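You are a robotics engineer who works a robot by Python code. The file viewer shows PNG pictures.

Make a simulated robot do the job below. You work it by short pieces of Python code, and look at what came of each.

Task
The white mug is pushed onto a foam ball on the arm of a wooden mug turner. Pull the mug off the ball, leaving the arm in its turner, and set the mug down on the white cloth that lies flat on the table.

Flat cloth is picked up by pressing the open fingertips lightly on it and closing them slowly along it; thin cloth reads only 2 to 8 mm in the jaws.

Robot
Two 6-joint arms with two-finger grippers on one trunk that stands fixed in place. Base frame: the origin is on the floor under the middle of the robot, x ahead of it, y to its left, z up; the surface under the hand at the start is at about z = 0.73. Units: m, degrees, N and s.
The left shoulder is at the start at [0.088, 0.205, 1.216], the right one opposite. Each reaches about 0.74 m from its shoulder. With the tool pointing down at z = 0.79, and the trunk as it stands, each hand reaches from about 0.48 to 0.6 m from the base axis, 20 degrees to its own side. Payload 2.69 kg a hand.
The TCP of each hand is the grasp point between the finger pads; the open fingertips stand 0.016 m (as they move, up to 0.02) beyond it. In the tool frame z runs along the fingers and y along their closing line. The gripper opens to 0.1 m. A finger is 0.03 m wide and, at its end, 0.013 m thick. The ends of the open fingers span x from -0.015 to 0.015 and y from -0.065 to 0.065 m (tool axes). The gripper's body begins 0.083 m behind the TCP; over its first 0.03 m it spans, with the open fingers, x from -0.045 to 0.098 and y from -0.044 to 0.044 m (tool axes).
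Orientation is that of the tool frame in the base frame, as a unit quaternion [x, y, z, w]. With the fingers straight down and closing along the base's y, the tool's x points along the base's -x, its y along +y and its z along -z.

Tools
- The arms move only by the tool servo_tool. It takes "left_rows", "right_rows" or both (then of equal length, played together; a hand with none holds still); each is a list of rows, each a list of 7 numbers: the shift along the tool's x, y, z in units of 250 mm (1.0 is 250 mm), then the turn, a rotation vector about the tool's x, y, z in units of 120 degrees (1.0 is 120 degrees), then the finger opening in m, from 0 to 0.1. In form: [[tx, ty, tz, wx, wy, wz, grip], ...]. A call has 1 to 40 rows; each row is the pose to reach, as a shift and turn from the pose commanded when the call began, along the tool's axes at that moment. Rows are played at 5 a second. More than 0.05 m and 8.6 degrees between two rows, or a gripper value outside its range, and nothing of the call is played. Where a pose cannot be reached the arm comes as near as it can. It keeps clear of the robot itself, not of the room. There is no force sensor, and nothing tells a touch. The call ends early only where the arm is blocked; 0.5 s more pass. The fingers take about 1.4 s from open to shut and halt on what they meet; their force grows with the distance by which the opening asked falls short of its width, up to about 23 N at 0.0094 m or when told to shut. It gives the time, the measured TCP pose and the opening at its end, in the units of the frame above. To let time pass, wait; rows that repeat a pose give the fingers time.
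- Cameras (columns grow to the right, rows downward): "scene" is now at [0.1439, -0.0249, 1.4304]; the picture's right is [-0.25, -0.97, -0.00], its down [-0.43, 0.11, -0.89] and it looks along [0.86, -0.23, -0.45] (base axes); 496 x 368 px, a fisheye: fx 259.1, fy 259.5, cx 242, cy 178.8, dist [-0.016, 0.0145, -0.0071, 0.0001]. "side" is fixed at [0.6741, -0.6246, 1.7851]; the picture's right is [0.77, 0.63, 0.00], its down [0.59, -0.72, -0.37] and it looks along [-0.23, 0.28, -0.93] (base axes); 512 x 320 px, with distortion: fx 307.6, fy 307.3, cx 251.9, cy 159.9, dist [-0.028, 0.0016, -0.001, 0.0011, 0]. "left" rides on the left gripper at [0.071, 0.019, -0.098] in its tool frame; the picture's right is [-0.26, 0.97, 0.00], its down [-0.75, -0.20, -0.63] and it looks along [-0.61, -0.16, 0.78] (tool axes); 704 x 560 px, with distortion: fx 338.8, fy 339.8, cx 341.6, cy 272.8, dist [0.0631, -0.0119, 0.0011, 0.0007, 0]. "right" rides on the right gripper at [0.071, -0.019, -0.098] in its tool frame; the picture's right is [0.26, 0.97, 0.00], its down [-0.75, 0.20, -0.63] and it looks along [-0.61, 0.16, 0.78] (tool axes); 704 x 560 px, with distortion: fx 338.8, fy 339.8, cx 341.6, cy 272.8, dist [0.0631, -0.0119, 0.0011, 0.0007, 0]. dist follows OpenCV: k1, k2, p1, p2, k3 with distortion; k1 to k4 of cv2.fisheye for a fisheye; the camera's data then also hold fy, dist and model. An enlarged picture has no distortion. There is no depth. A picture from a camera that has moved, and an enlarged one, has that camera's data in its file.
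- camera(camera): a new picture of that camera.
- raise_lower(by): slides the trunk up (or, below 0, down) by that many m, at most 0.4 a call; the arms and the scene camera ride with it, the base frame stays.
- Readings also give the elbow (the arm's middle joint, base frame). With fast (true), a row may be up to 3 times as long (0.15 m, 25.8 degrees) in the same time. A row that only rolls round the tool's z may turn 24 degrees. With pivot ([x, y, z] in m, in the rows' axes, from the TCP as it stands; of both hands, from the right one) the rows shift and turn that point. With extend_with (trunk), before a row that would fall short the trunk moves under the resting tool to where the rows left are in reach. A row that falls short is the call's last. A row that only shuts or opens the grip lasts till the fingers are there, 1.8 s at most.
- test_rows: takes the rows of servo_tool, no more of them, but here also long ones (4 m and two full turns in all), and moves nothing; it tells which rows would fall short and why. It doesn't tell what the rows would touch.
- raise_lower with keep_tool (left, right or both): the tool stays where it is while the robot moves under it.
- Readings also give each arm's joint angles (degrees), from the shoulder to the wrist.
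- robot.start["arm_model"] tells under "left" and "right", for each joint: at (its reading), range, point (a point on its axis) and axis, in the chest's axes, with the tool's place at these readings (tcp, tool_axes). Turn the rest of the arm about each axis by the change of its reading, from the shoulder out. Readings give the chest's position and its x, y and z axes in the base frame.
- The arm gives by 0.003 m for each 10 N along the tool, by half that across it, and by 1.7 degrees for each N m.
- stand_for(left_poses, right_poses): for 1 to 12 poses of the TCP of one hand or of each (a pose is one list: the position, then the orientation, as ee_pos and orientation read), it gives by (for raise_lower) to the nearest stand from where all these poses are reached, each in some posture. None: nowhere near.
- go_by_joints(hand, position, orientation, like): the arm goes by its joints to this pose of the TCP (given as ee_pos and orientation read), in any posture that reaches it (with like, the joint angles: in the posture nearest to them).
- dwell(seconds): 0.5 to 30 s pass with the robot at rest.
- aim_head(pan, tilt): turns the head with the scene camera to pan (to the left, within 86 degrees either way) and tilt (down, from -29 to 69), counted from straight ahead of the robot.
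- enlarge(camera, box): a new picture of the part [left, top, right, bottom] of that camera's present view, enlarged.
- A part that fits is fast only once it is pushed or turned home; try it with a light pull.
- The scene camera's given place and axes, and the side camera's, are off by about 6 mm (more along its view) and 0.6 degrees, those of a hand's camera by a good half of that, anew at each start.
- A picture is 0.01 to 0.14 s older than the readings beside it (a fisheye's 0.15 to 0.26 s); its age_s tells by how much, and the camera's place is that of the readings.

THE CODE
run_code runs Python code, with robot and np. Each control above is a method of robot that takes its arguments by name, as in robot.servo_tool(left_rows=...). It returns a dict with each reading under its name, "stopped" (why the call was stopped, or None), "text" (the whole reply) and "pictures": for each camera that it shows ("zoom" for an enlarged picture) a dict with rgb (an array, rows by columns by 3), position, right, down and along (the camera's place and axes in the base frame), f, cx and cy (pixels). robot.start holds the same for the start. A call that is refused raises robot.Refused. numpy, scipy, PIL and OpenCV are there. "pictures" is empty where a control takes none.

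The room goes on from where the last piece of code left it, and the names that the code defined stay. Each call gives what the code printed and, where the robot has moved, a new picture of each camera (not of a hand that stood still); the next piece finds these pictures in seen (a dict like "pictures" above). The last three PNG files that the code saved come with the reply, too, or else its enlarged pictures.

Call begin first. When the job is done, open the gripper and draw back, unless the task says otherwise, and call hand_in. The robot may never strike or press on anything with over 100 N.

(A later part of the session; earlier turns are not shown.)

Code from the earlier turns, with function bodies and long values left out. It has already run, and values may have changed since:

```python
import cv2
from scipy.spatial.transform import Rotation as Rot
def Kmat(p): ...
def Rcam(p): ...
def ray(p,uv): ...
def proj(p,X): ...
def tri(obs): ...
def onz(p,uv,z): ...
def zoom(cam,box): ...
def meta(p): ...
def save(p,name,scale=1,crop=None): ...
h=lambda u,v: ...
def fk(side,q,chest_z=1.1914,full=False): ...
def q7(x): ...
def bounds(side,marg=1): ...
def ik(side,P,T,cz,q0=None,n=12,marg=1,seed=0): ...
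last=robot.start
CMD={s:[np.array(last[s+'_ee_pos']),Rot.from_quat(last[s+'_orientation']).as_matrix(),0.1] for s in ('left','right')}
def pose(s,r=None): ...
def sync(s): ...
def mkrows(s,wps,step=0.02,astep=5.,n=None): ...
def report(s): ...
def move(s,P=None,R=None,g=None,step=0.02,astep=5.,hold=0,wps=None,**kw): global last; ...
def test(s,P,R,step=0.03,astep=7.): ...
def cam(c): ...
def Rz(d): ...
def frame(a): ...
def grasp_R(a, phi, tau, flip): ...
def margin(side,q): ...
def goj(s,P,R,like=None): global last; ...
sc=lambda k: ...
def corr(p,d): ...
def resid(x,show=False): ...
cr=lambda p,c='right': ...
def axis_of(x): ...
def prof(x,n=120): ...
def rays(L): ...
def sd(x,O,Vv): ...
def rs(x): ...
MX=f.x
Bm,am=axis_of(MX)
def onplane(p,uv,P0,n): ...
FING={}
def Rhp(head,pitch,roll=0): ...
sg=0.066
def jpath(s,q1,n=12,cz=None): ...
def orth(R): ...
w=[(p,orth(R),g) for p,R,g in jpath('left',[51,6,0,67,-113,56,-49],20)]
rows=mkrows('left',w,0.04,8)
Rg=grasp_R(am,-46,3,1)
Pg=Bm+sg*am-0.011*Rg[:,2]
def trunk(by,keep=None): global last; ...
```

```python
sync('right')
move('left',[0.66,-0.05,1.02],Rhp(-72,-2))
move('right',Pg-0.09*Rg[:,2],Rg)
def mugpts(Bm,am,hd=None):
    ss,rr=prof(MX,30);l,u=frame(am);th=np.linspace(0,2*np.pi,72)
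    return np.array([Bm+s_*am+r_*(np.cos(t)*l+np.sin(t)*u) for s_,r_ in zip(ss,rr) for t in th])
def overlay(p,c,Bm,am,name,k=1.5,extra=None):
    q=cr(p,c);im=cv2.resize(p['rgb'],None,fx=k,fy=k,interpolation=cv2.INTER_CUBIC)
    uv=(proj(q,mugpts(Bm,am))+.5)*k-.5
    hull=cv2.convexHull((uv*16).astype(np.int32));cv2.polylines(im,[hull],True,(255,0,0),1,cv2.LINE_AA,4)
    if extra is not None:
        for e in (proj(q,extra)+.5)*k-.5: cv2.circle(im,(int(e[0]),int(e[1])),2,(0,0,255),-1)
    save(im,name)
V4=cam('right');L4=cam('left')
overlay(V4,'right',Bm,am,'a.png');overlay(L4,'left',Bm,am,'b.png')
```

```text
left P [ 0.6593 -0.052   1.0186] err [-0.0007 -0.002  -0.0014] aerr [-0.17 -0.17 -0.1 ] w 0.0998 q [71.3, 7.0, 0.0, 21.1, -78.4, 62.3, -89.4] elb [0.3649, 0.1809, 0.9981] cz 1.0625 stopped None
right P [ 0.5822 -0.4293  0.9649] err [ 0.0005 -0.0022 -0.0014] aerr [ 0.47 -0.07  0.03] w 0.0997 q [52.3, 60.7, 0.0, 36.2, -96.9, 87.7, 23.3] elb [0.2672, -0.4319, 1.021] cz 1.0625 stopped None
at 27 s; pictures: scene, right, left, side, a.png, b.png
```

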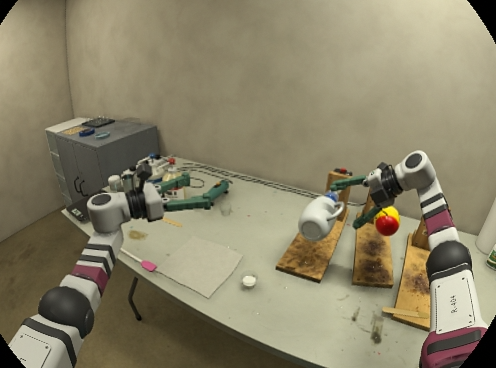

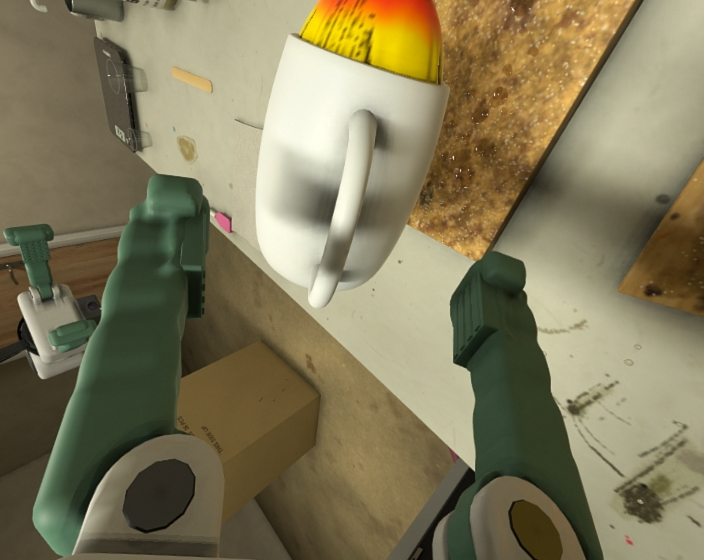

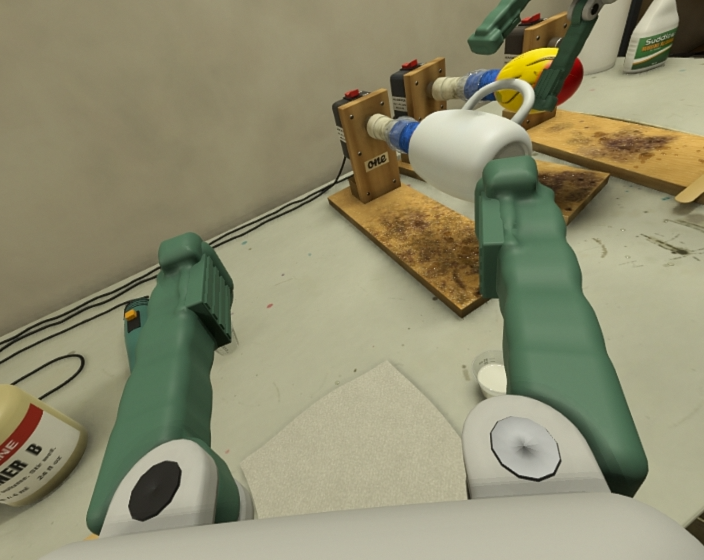

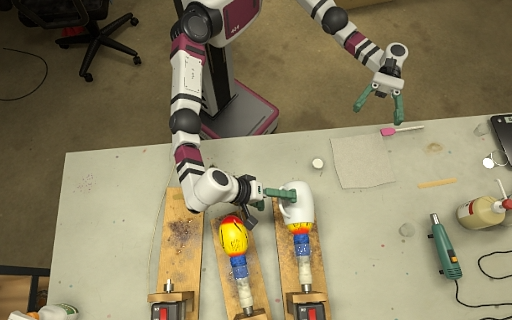

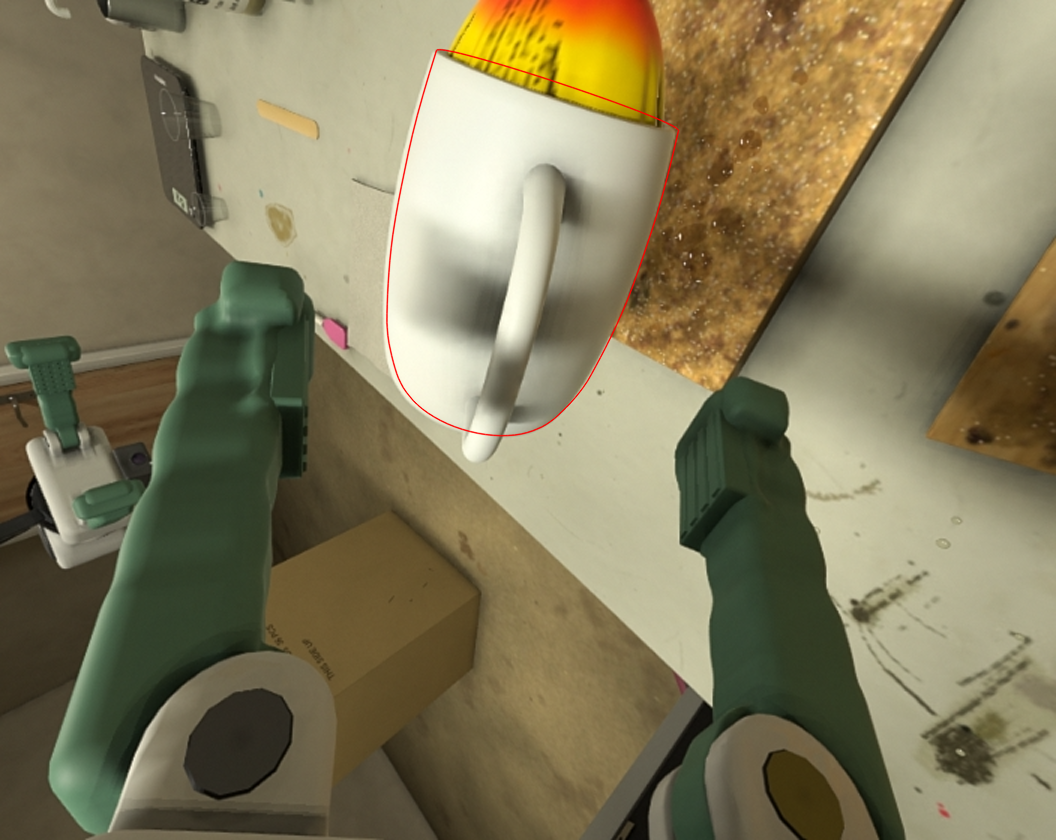

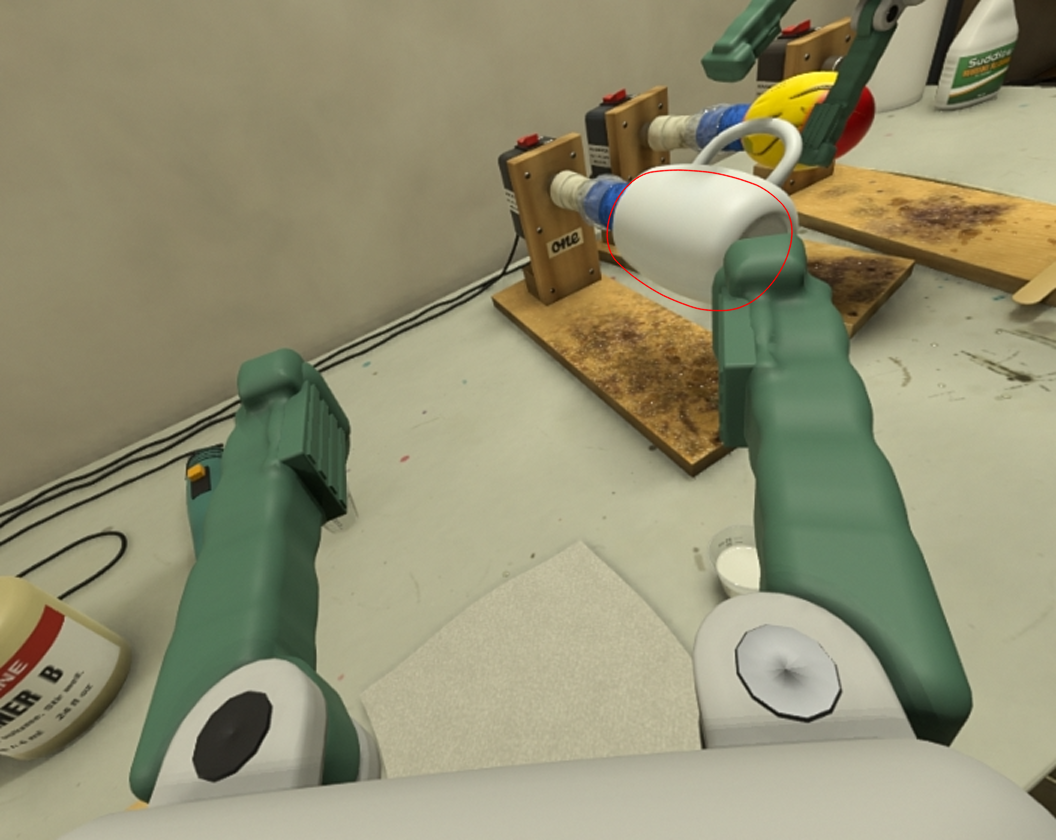

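```python
move('left',g=0.0,hold=1)
off=-0.002*Rg[:,1]
move('right',Pg-0.03*Rg[:,2]+off,Rg,step=0.012)
V5=cam('right');L5=cam('left')
overlay(V5,'right',Bm,am,'a.png')
P,R=pose('right');print('mug ctr in tool',R.T@(Bm+sg*am-P))
SB=[270,175,340,320]
zb=zoom('side',SB);save(zb,'b.png',2)
save(zoom('left',[320,0,620,240]),'c.png',1.4)
```

```text
left P [ 0.6616 -0.0519  1.0196] err [ 0.0016 -0.0019 -0.0004] aerr [ 0.03 -0.02  0.01] w 0.0002 q [71.3, 6.9, 0.0, 21.1, -78.5, 62.1, -89.2] elb [0.366, 0.1794, 0.9992] cz 1.0625 stopped None
right P [ 0.6199 -0.3987  0.9259] err [ 0.004  -0.0002 -0.0002] aerr [ 0.35 -0.07  0.1 ] w 0.0997 q [54.7, 53.2, 0.0, 30.7, -102.1, 81.8, 20.6] elb [0.2906, -0.4065, 1.0118] cz 1.0625 stopped None
mug ctr in tool [-0.0025  0.0041  0.0388]
at 30 s; pictures: scene, right, left, side, a.png, b.png, c.png
```

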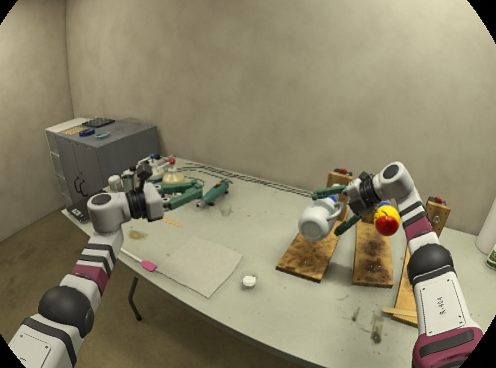

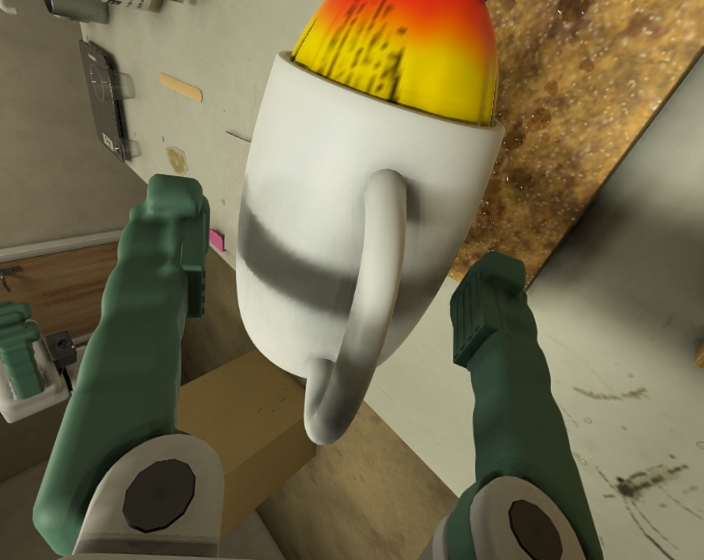

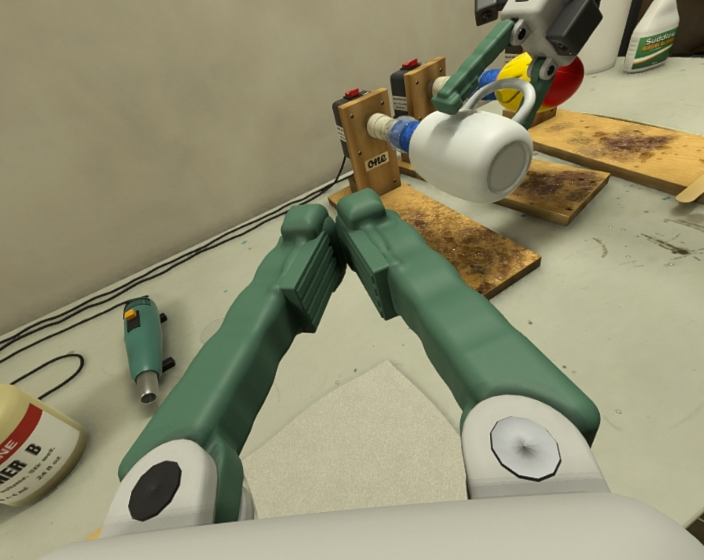

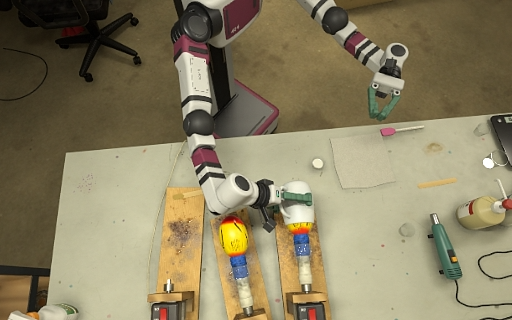

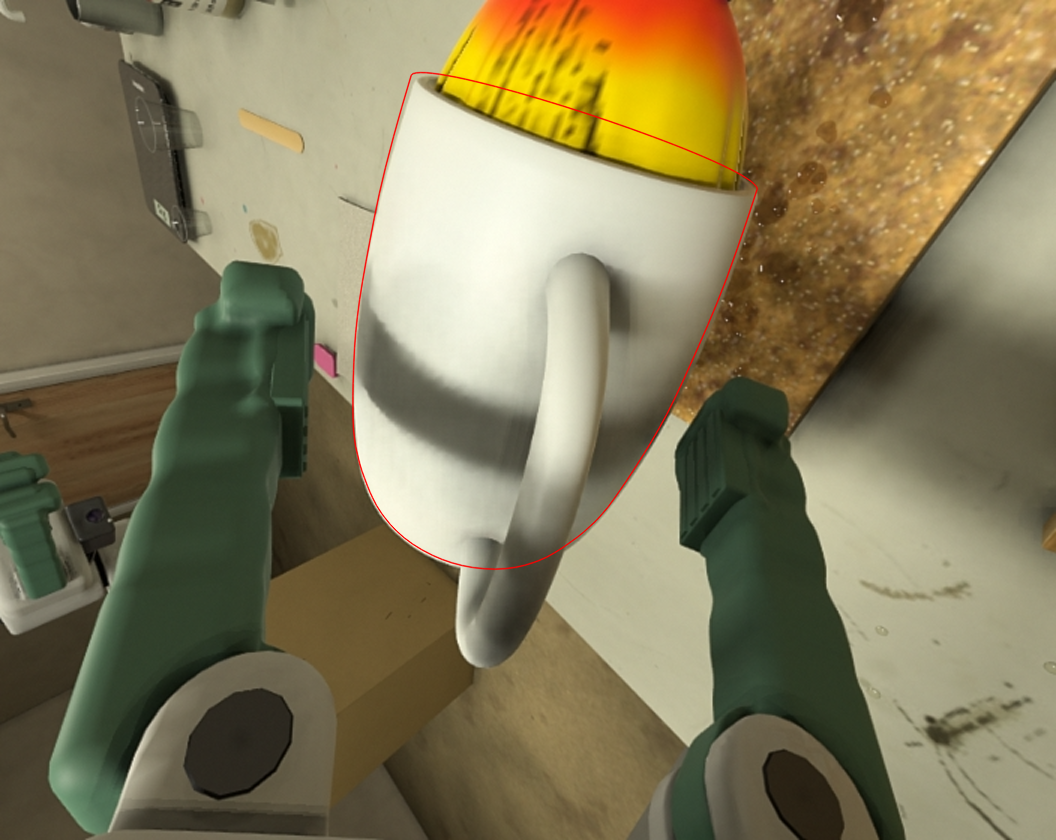

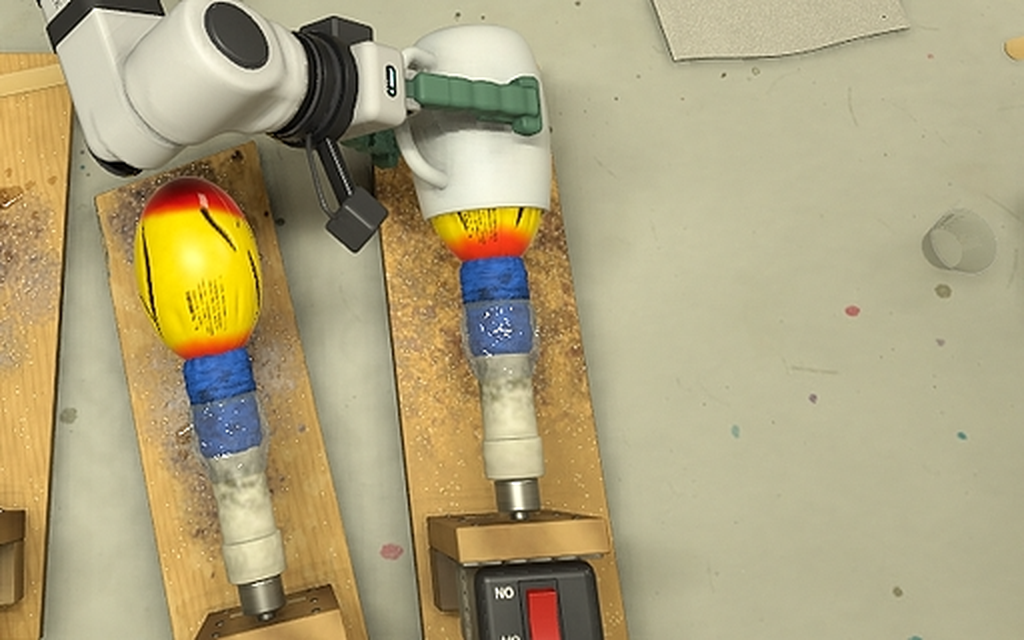

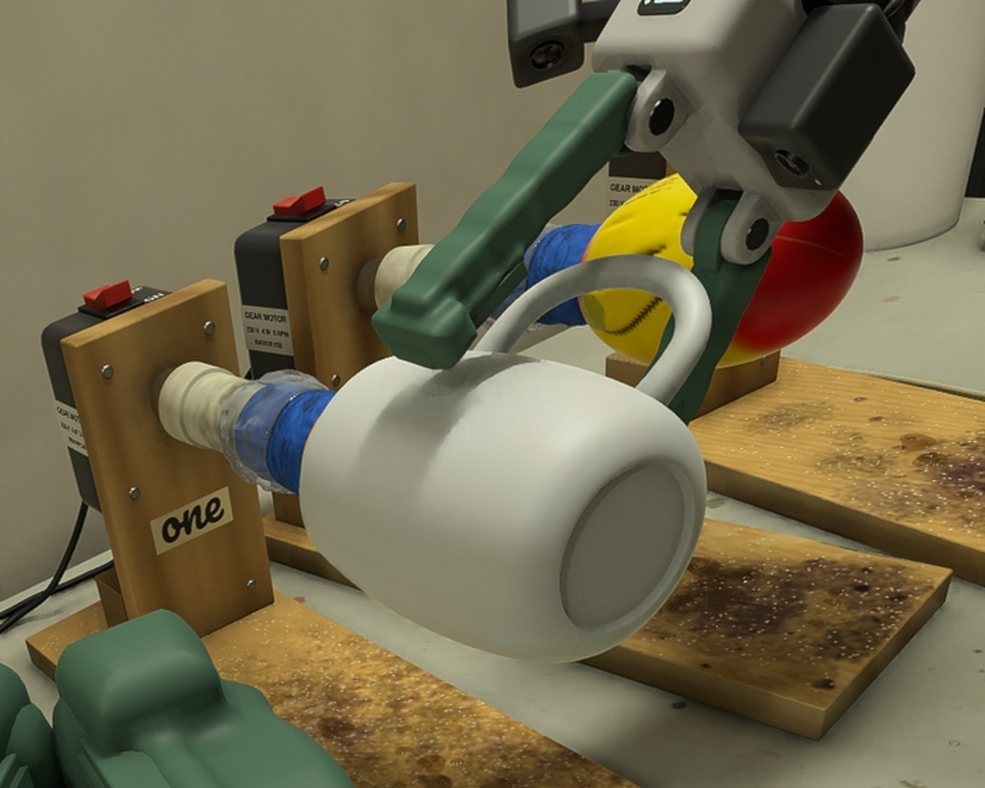

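```python
p,(P,R)=FING[0.0]
k=4;im=cv2.resize(p['rgb'],None,fx=k,fy=k,interpolation=cv2.INTER_CUBIC)
for q,col in ((cr(p),(255,0,0)),(p,(0,0,255))):
    pts=[P+R@[x,0,0.013] for x in np.linspace(-0.015,0.015,7)]
    for e in (proj(q,pts)+.5)*k-.5: cv2.circle(im,(int(e[0]),int(e[1])),3,col,-1)
save(im,'a.png',1,crop=(250*k,180*k,450*k,370*k))
```

```text
at 30 s; pictures: a.png
```

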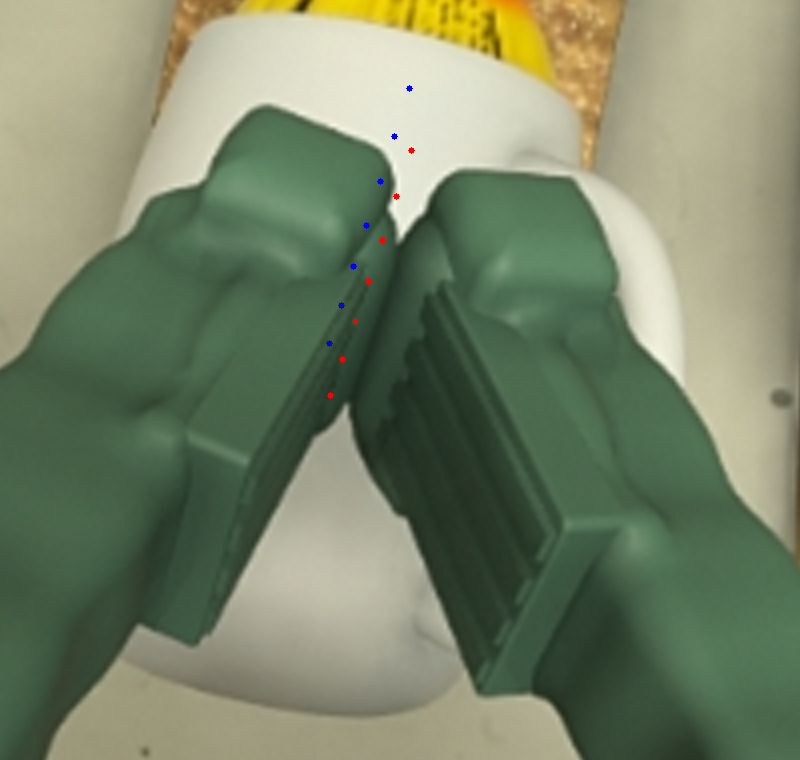

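```python
move('right',CMD['right'][0]+Rg@[0,0.002,0.014],Rg,step=0.005)
move('right',CMD['right'][0]+Rg@[0,0.0,0.011],Rg,step=0.004)
V6=cam('right')
overlay(V6,'right',Bm,am,'a.png')
P,R=pose('right');print('mug ctr in tool',R.T@(Bm+sg*am-P))
zb=zoom('side',SB);save(zb,'b.png',2)
save(zoom('left',[320,0,620,240]),'c.png',1.4)
```

```text
right P [ 0.6244 -0.3952  0.9141] err [ 0.0018 -0.0022 -0.0008] aerr [ 0.17 -0.1   0.09] w 0.0997 q [55.2, 51.9, 0.0, 28.4, -102.8, 80.3, 18.9] elb [0.2958, -0.3987, 1.0107] cz 1.0625 stopped None
right P [ 0.6296 -0.3885  0.9061] err [ 0.0009 -0.0005 -0.0011] aerr [ 0.28 -0.34 -0.16] w 0.0997 q [55.8, 50.6, 0.0, 26.7, -103.4, 79.1, 18.0] elb [0.3014, -0.3923, 1.0123] cz 1.0625 stopped None
mug ctr in tool [-0.001  -0.0005  0.015 ]
at 32 s; pictures: scene, right, side, a.png, b.png, c.png
```

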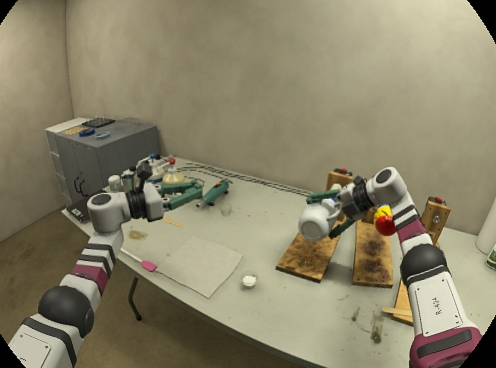

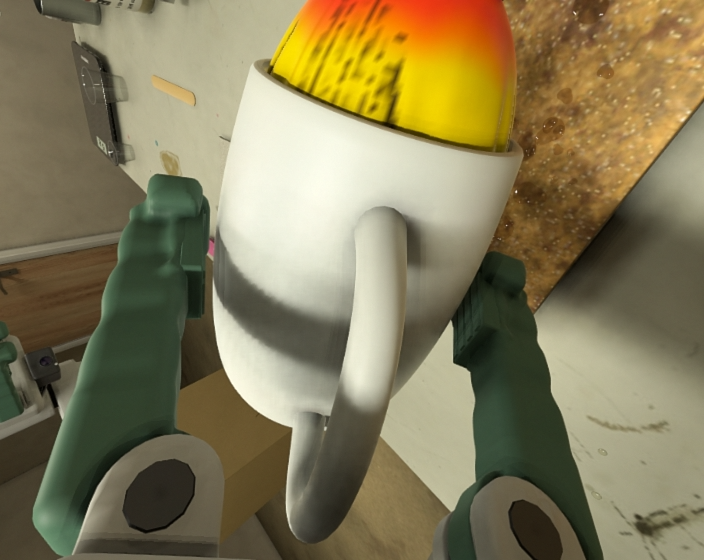

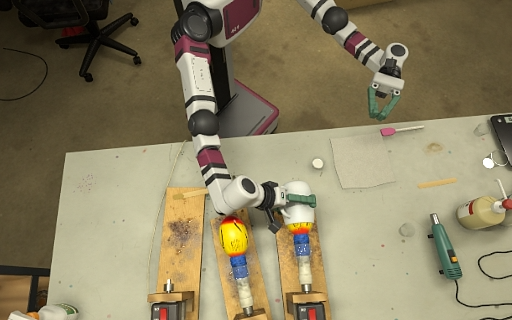

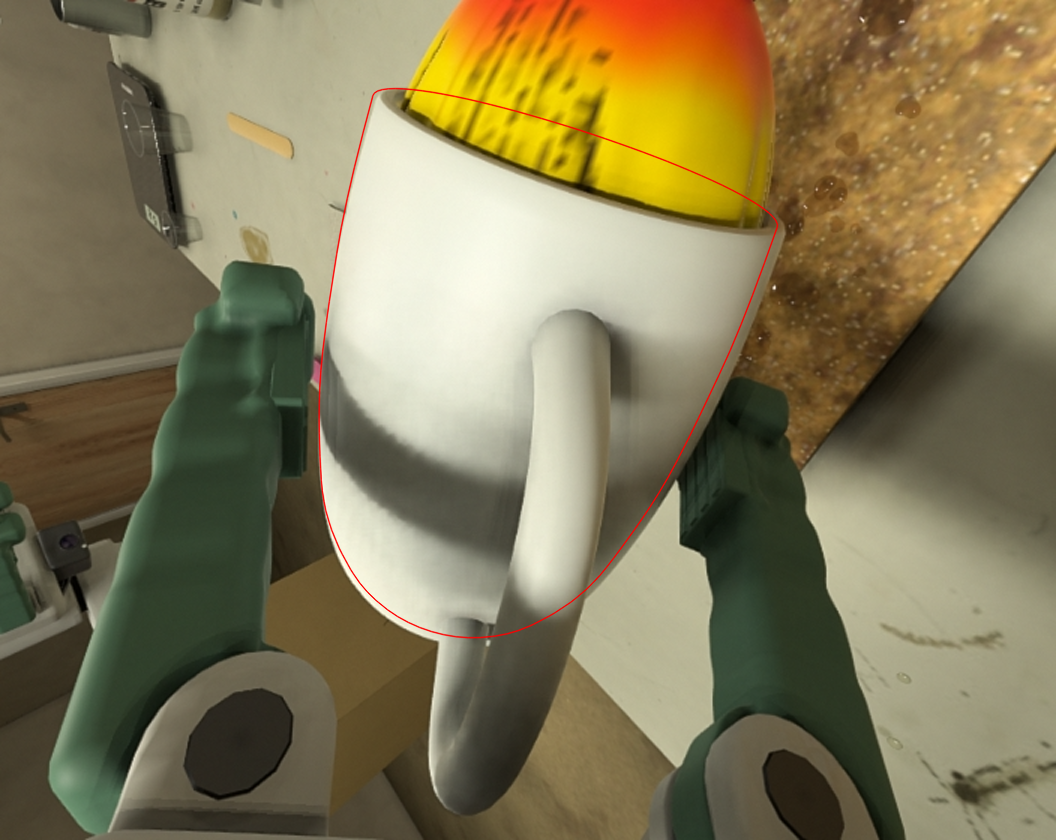

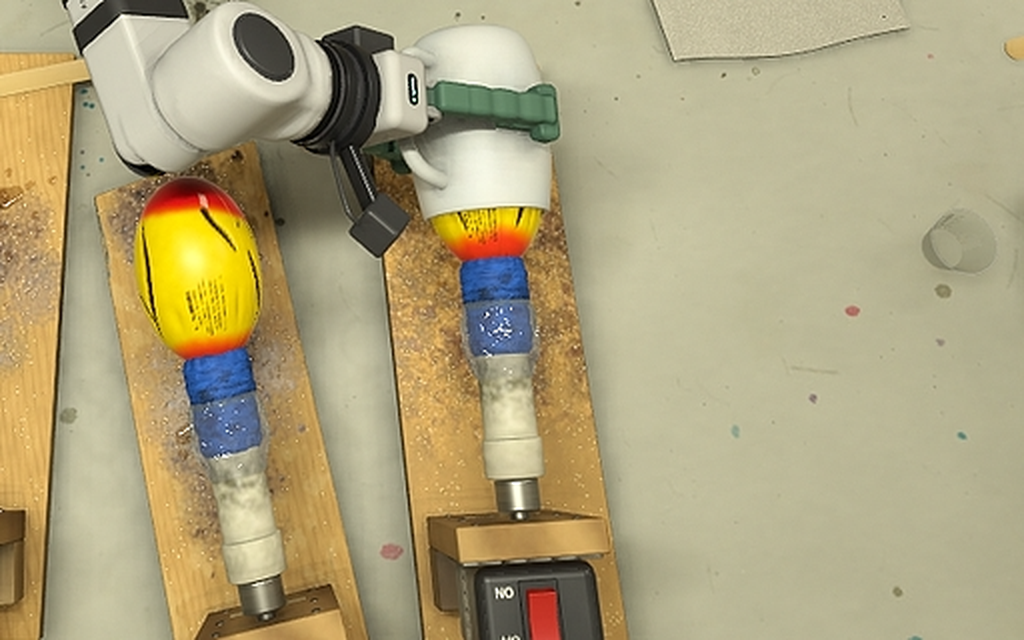

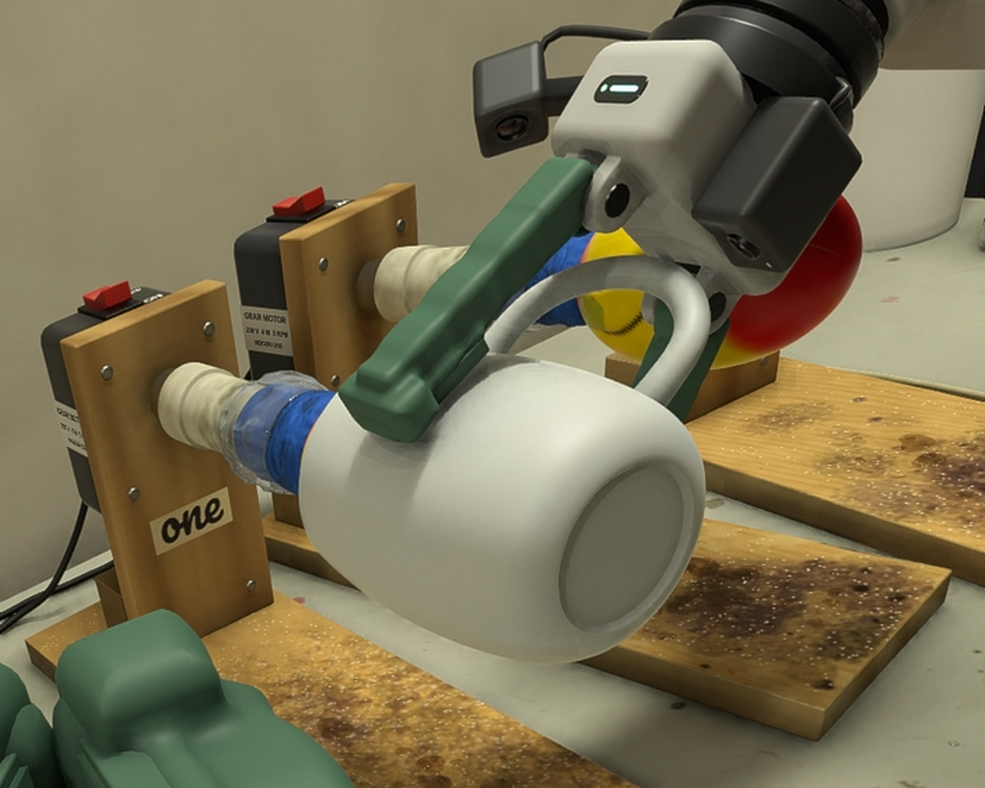

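```python
HB=[280,240,330,300]
h0=zoom('side',HB); m0=zoom('side',[275,195,325,255])
move('right',CMD['right'][0]+Rg@[0,-0.0004,0.004],Rg,step=0.002)
move('right',g=0.075,hold=4)
V7=cam('right')
P,R=pose('right');print('mug ctr in tool',R.T@(Bm+sg*am-P))
overlay(V7,'right',Bm,am,'a.png')
h1=zoom('side',HB); m1=zoom('side',[275,195,325,255])
save(np.vstack([np.hstack([m0['rgb'],m1['rgb']]),np.hstack([h0['rgb'],h1['rgb']])]),'b.png',1.3)
```

```text
right P [ 0.632  -0.3874  0.9038] err [ 0.0009 -0.0015 -0.001 ] aerr [ 0.19 -0.18 -0.09] w 0.0997 q [55.7, 50.2, 0.0, 26.6, -103.6, 78.6, 17.9] elb [0.303, -0.3897, 1.0093] cz 1.0625 stopped None
right P [ 0.6318 -0.3868  0.9058] err [ 0.0007 -0.0009  0.001 ] aerr [ 0.38 -0.26 -0.05] w 0.095 q [56.0, 50.1, 0.0, 26.2, -103.7, 78.7, 17.7] elb [0.3019, -0.3929, 1.007] cz 1.0625 stopped None
mug ctr in tool [-0.0011  0.0012  0.0127]
at 35 s; pictures: scene, right, side, a.png, b.png
```

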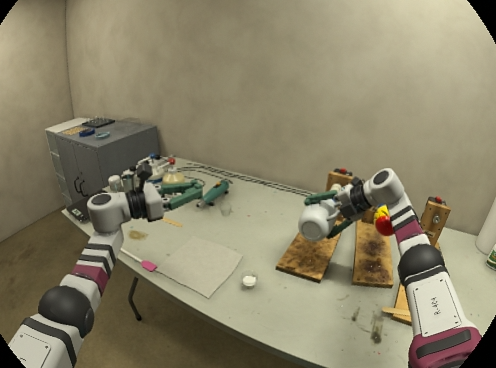

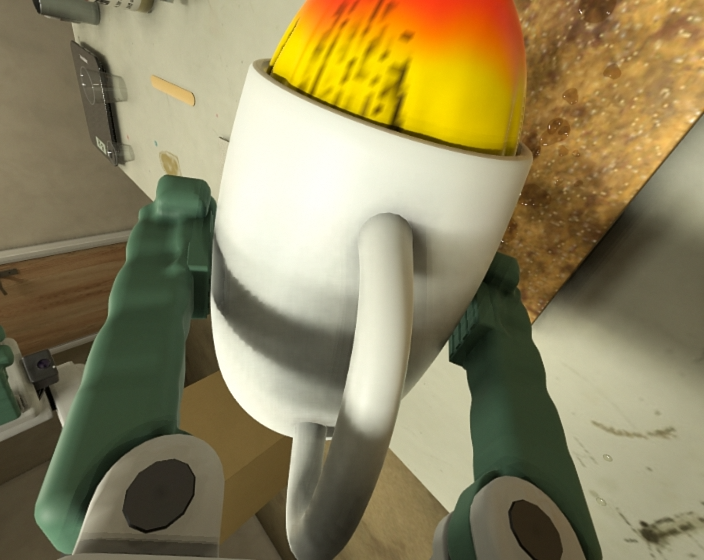

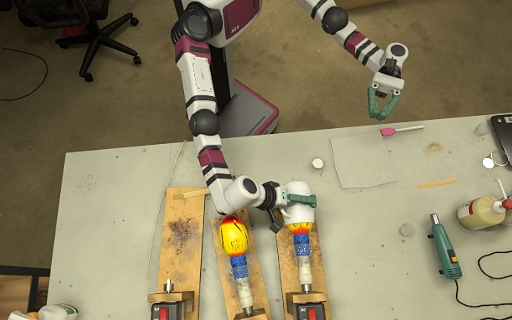

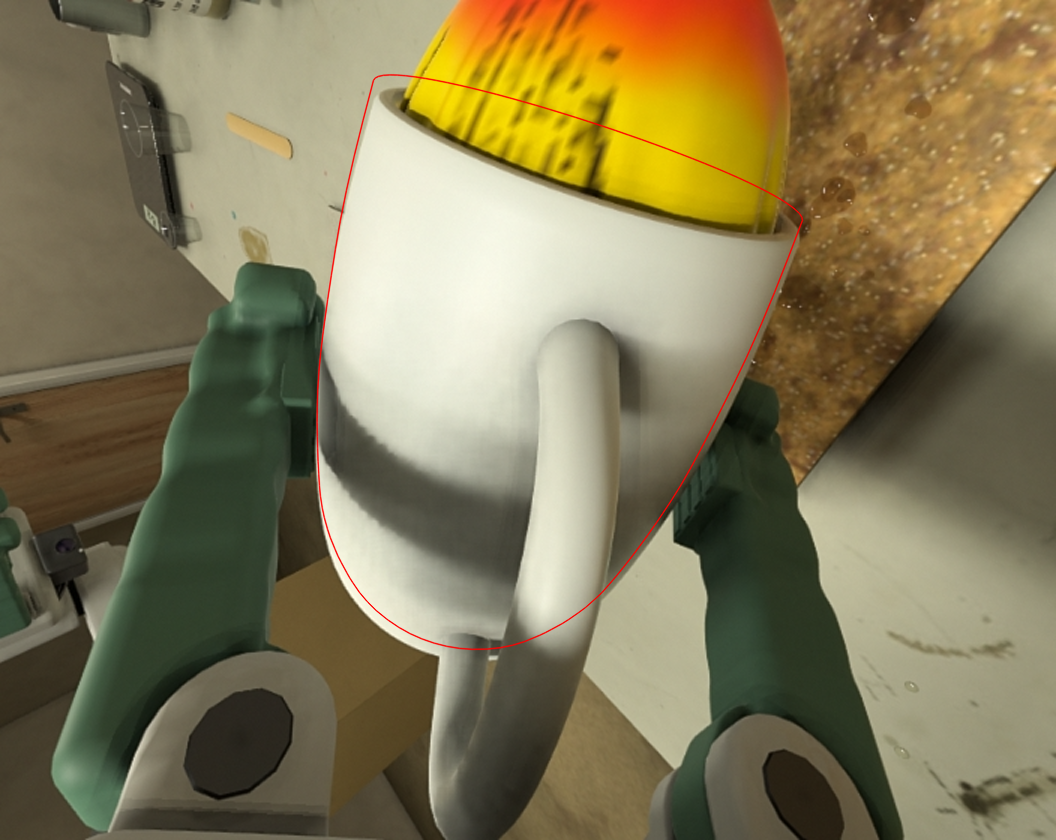

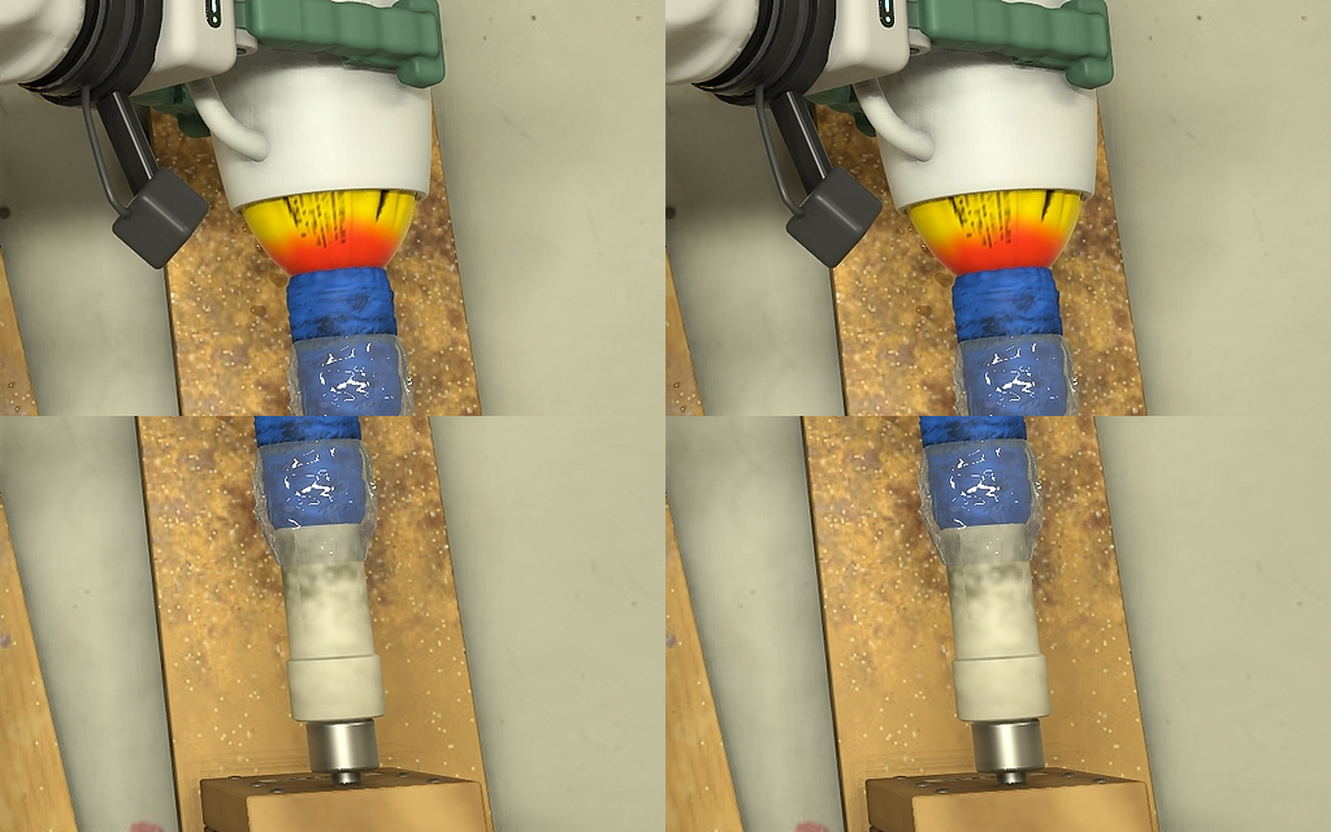

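```python
MB=[275,195,325,255]
def shift(a_,b_,box,m=45):
    x0,y0,x1,y1=box;A=cv2.cvtColor(a_['rgb'],cv2.COLOR_RGB2GRAY).astype(np.float32);B_=cv2.cvtColor(b_['rgb'],cv2.COLOR_RGB2GRAY).astype(np.float32)
    X0,Y0=max(0,x0-m),max(0,y0-m);r=cv2.matchTemplate(B_[Y0:y1+m,X0:x1+m],A[y0:y1,x0:x1],cv2.TM_CCOEFF_NORMED)
    _,v,_,(i,j)=cv2.minMaxLoc(r);return (i+X0-x0,j+Y0-y0,round(v,2))
def status():
    h=zoom('side',HB);m=zoom('side',MB)
    print('mm/px',round(900/h['f'],2),'mug',shift(m1,m,(160,95,215,140)),'arm',shift(h1,h,(200,10,285,110)),'plate',shift(h1,h,(150,272,375,318)),'board',shift(h1,h,(125,130,205,230)))
    save(np.vstack([np.hstack([m1['rgb'],m['rgb']]),np.hstack([h1['rgb'],h['rgb']])]),'b.png',1.3)
Pgrip=CMD['right'][0].copy()
move('right',Pgrip-0.005*am,step=0.001)
status()
```

```text
right P [ 0.6317 -0.3868  0.9058] err [ 0.004  -0.0045  0.0009] aerr [ 0.38 -0.38 -0.14] w 0.095 q [54.9, 50.4, 0.0, 28.6, -103.4, 78.7, 19.2] elb [0.2954, -0.3954, 1.0055] cz 1.0616 stopped None
mm/px 0.56 mug (0, 0, 1.0) arm (0, 0, 0.99) plate (0, 0, 1.0) board (0, 0, 1.0)
at 36 s; pictures: scene, side, b.png
```

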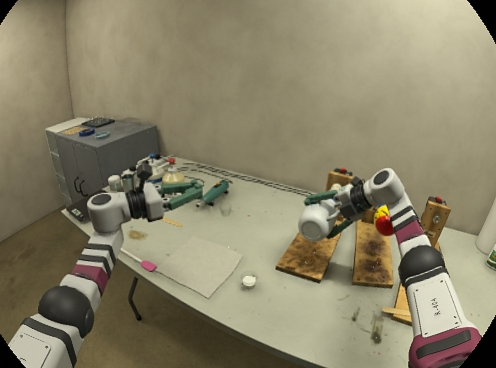

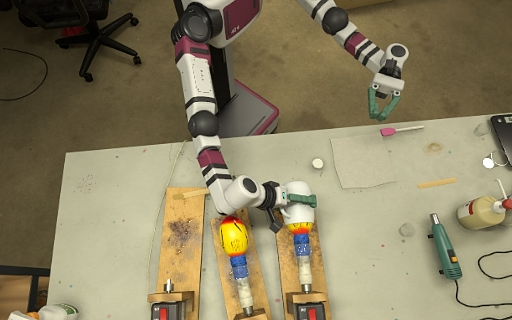

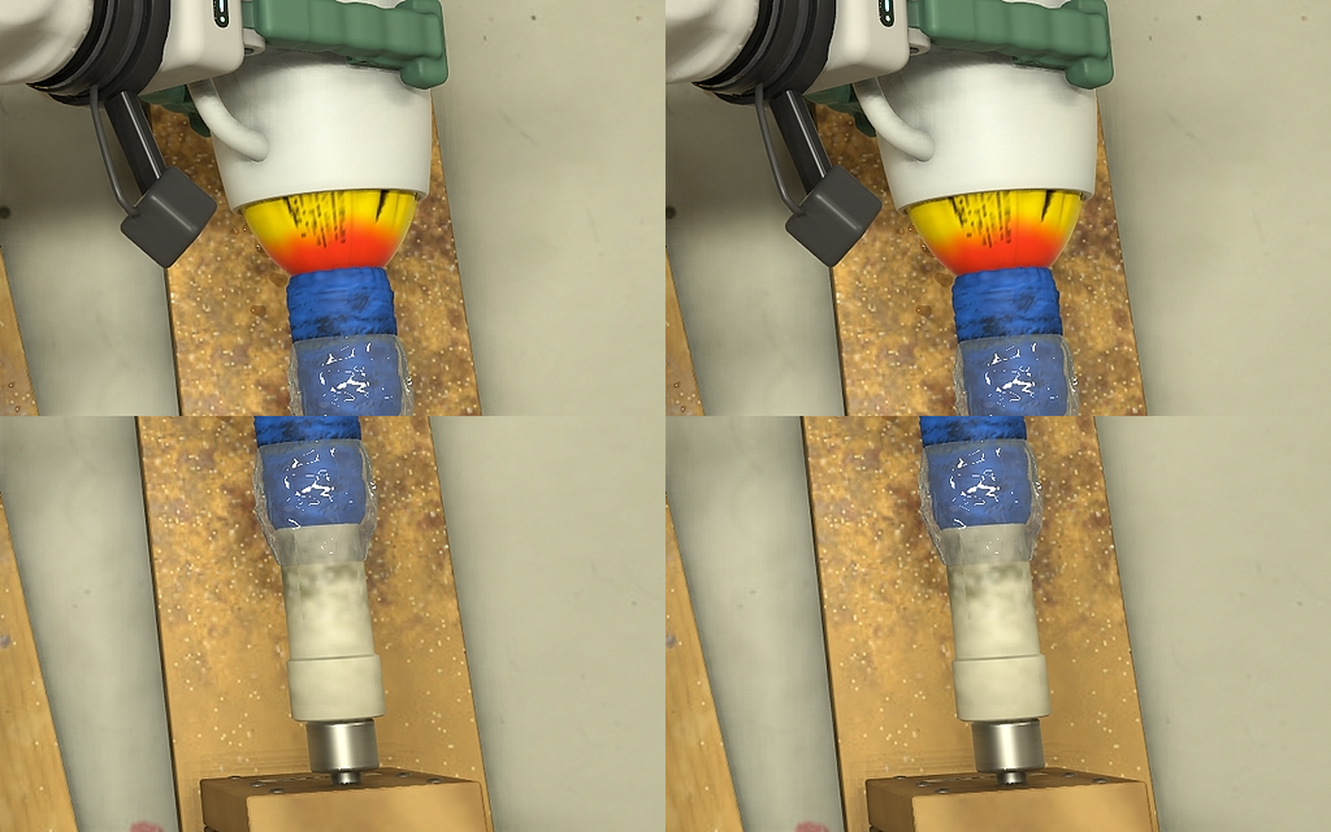

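```python
qs=[([55.7,50.2,0,26.6,-103.6,78.6,17.9],1.0625),([56.0,50.1,0,26.2,-103.7,78.7,17.7],1.0625),([54.9,50.4,0,28.6,-103.4,78.7,19.2],1.0616)]
for q,cz in qs:
    p,R=fk('right',q,cz);print(p,(p-Pgrip)@am,Rg.T@(p-Pgrip))
print(last['text'])
V8=cam('right')
save(np.hstack([V7['rgb'],V8['rgb']]),'a.png')
for nm,b in dict(bg=(60,40,140,170),mug=(340,200,430,280),ball=(300,0,420,90),board=(560,20,660,120)).items(): print(nm,shift(V7,V8,b,20))
```

```text
[ 0.6311 -0.3873  0.9055] 0.0009601753238955516 [ 0.001   0.0001 -0.0012]
[ 0.6315 -0.3864  0.9059] 0.0006277195957237987 [ 0.0007 -0.0008 -0.0008]
[ 0.6298 -0.3862  0.9065] -0.0007215471335067816 [-0.0006 -0.0005 -0.0021]
clock: 36.2
left_ee_pos: [0.6626, -0.0544, 1.0179]
left_orientation: [0.583, -0.423, 0.561, 0.408]
left_width: 0.0002
left_joint angles: [71.3, 6.9, 0.0, 21.1, -78.6, 62.1, -89.2]
left_elbow: [0.3678, 0.1805, 0.998]
right_ee_pos: [0.6317, -0.3868, 0.9058]
right_orientation: [0.835, -0.383, 0.171, -0.356]
right_width: 0.095
right_joint angles: [54.9, 50.4, 0.0, 28.6, -103.4, 78.7, 19.2]
right_elbow: [0.2954, -0.3954, 1.0055]
right joints allow a turn about the tool's z of: [150.0, -190.0]
trunk travel left (down, up): [-0.619, 0.321]
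chest position: [0.0029, -0.0008, 1.0616]
chest axes: [[1.0, -0.0001, -0.0018], [0.0001, 1.0, 0.0013], [0.0018, -0.0013, 1.0]]
head pan, tilt: [-14.7, 26.6]
bg (0, 1, 1.0)
mug (0, -1, 1.0)
ball (0, 0, 1.0)
board (-1, 1, 0.99)
at 36 s; pictures: a.png
```

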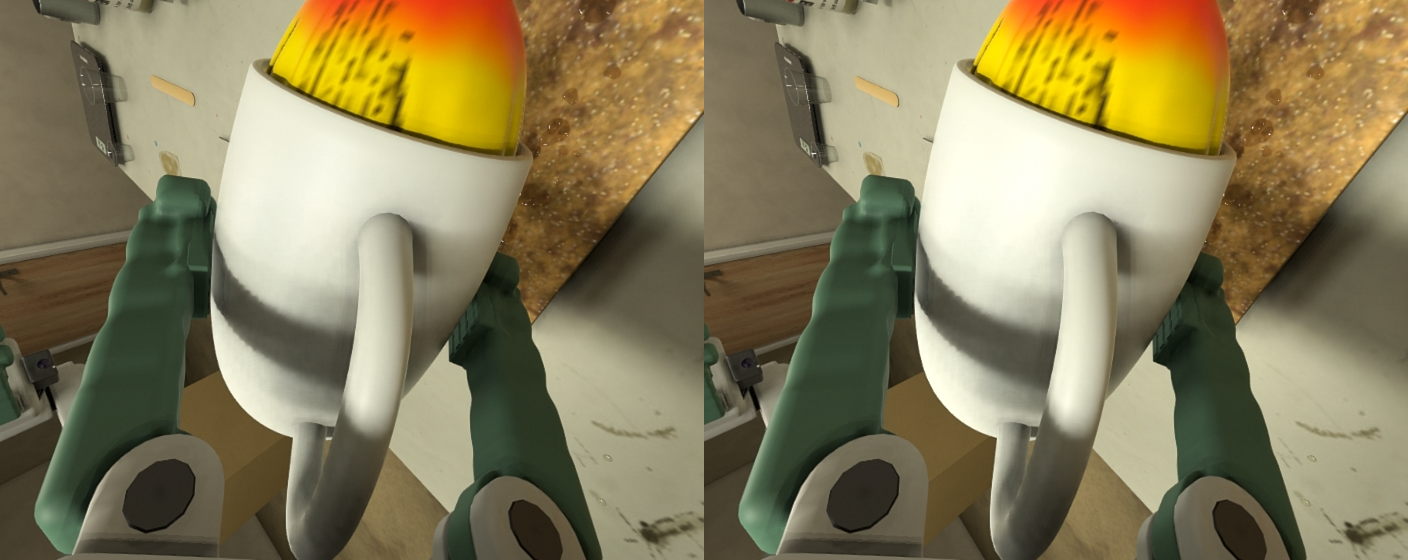

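```python
move('right',Pgrip-0.009*am,step=0.001)
print(last['chest position'])
status()
```

```text
right P [ 0.625  -0.3833  0.9051] err [-0.     -0.004   0.0001] aerr [ 0.23 -0.08 -0.05] w 0.095 q [52.5, 50.7, 0.0, 33.5, -102.8, 79.2, 22.2] elb [0.2917, -0.399, 0.9966] cz 1.0614 stopped None
[0.001, -0.0007, 1.0614]
mm/px 0.56 mug (-4, -17, 0.99) arm (-1, -3, 0.92) plate (-1, -3, 0.98) board (-1, -3, 0.97)
at 38 s; pictures: scene, right, side, b.png
```

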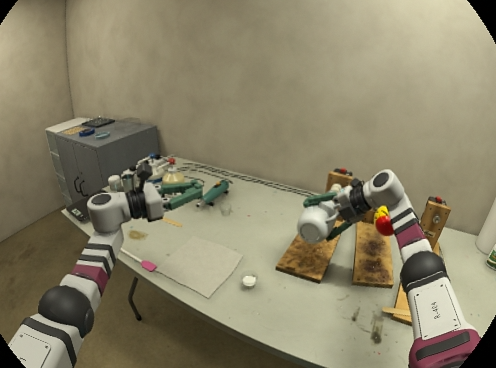

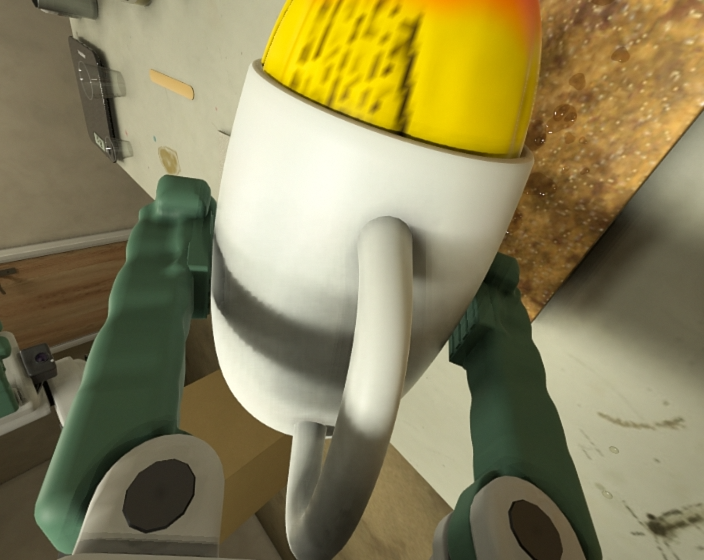

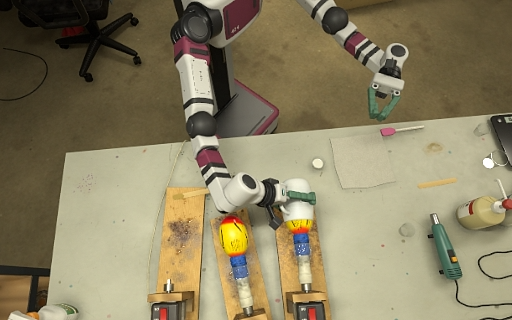

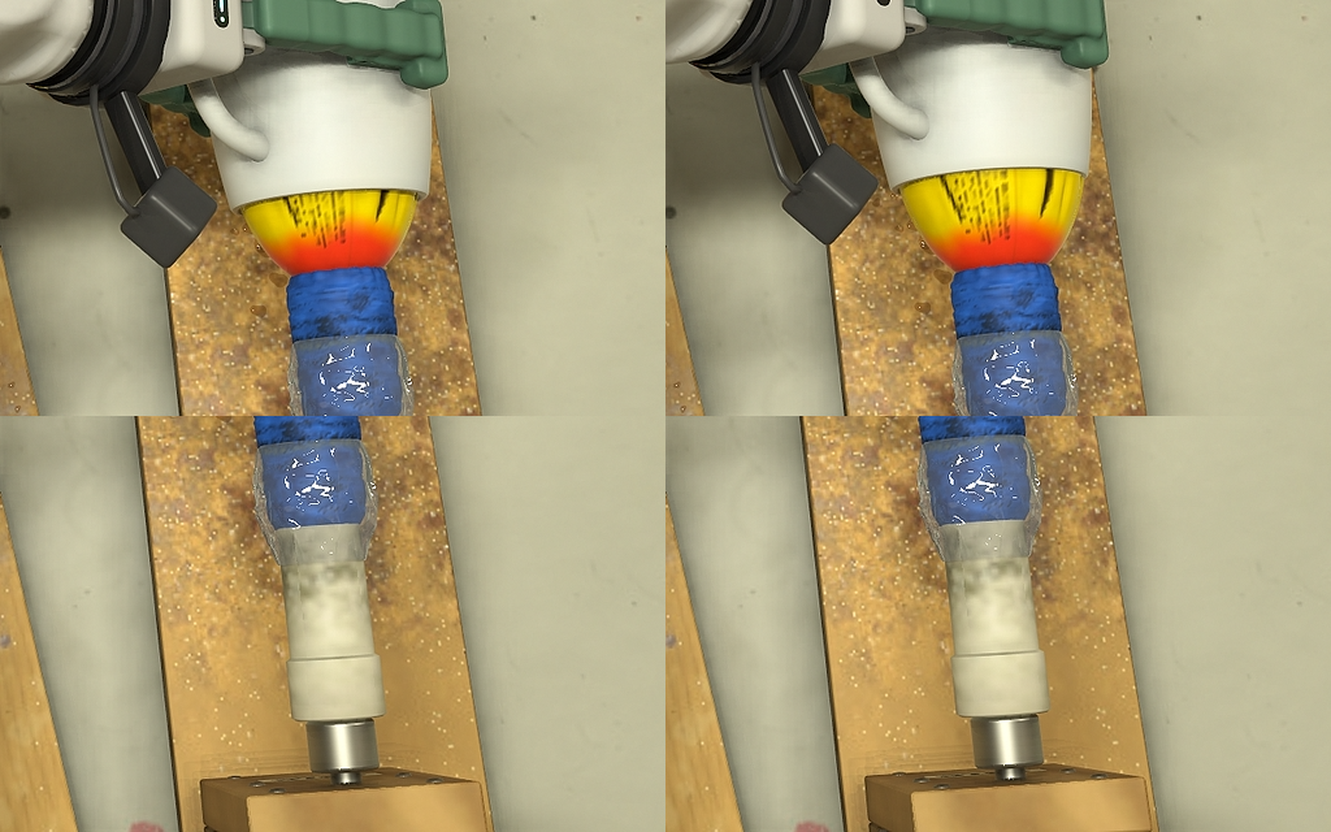

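```python
move('right',Pgrip-0.021*am,step=0.0015)
print(last['chest position'])
status()
```

```text
right P [ 0.6179 -0.3723  0.9048] err [ 0.001  -0.0018 -0.0004] aerr [ 0.23 -0.08 -0.05] w 0.095 q [48.9, 51.0, 0.0, 41.0, -101.8, 79.2, 26.9] elb [0.2848, -0.4039, 0.9864] cz 1.0614 stopped None
[0.0009, -0.0006, 1.0614]
mm/px 0.56 mug (-5, -40, 0.98) arm (-1, -3, 0.92) plate (-1, -3, 0.98) board (-1, -3, 0.97)
at 40 s; pictures: scene, right, side, b.png
```

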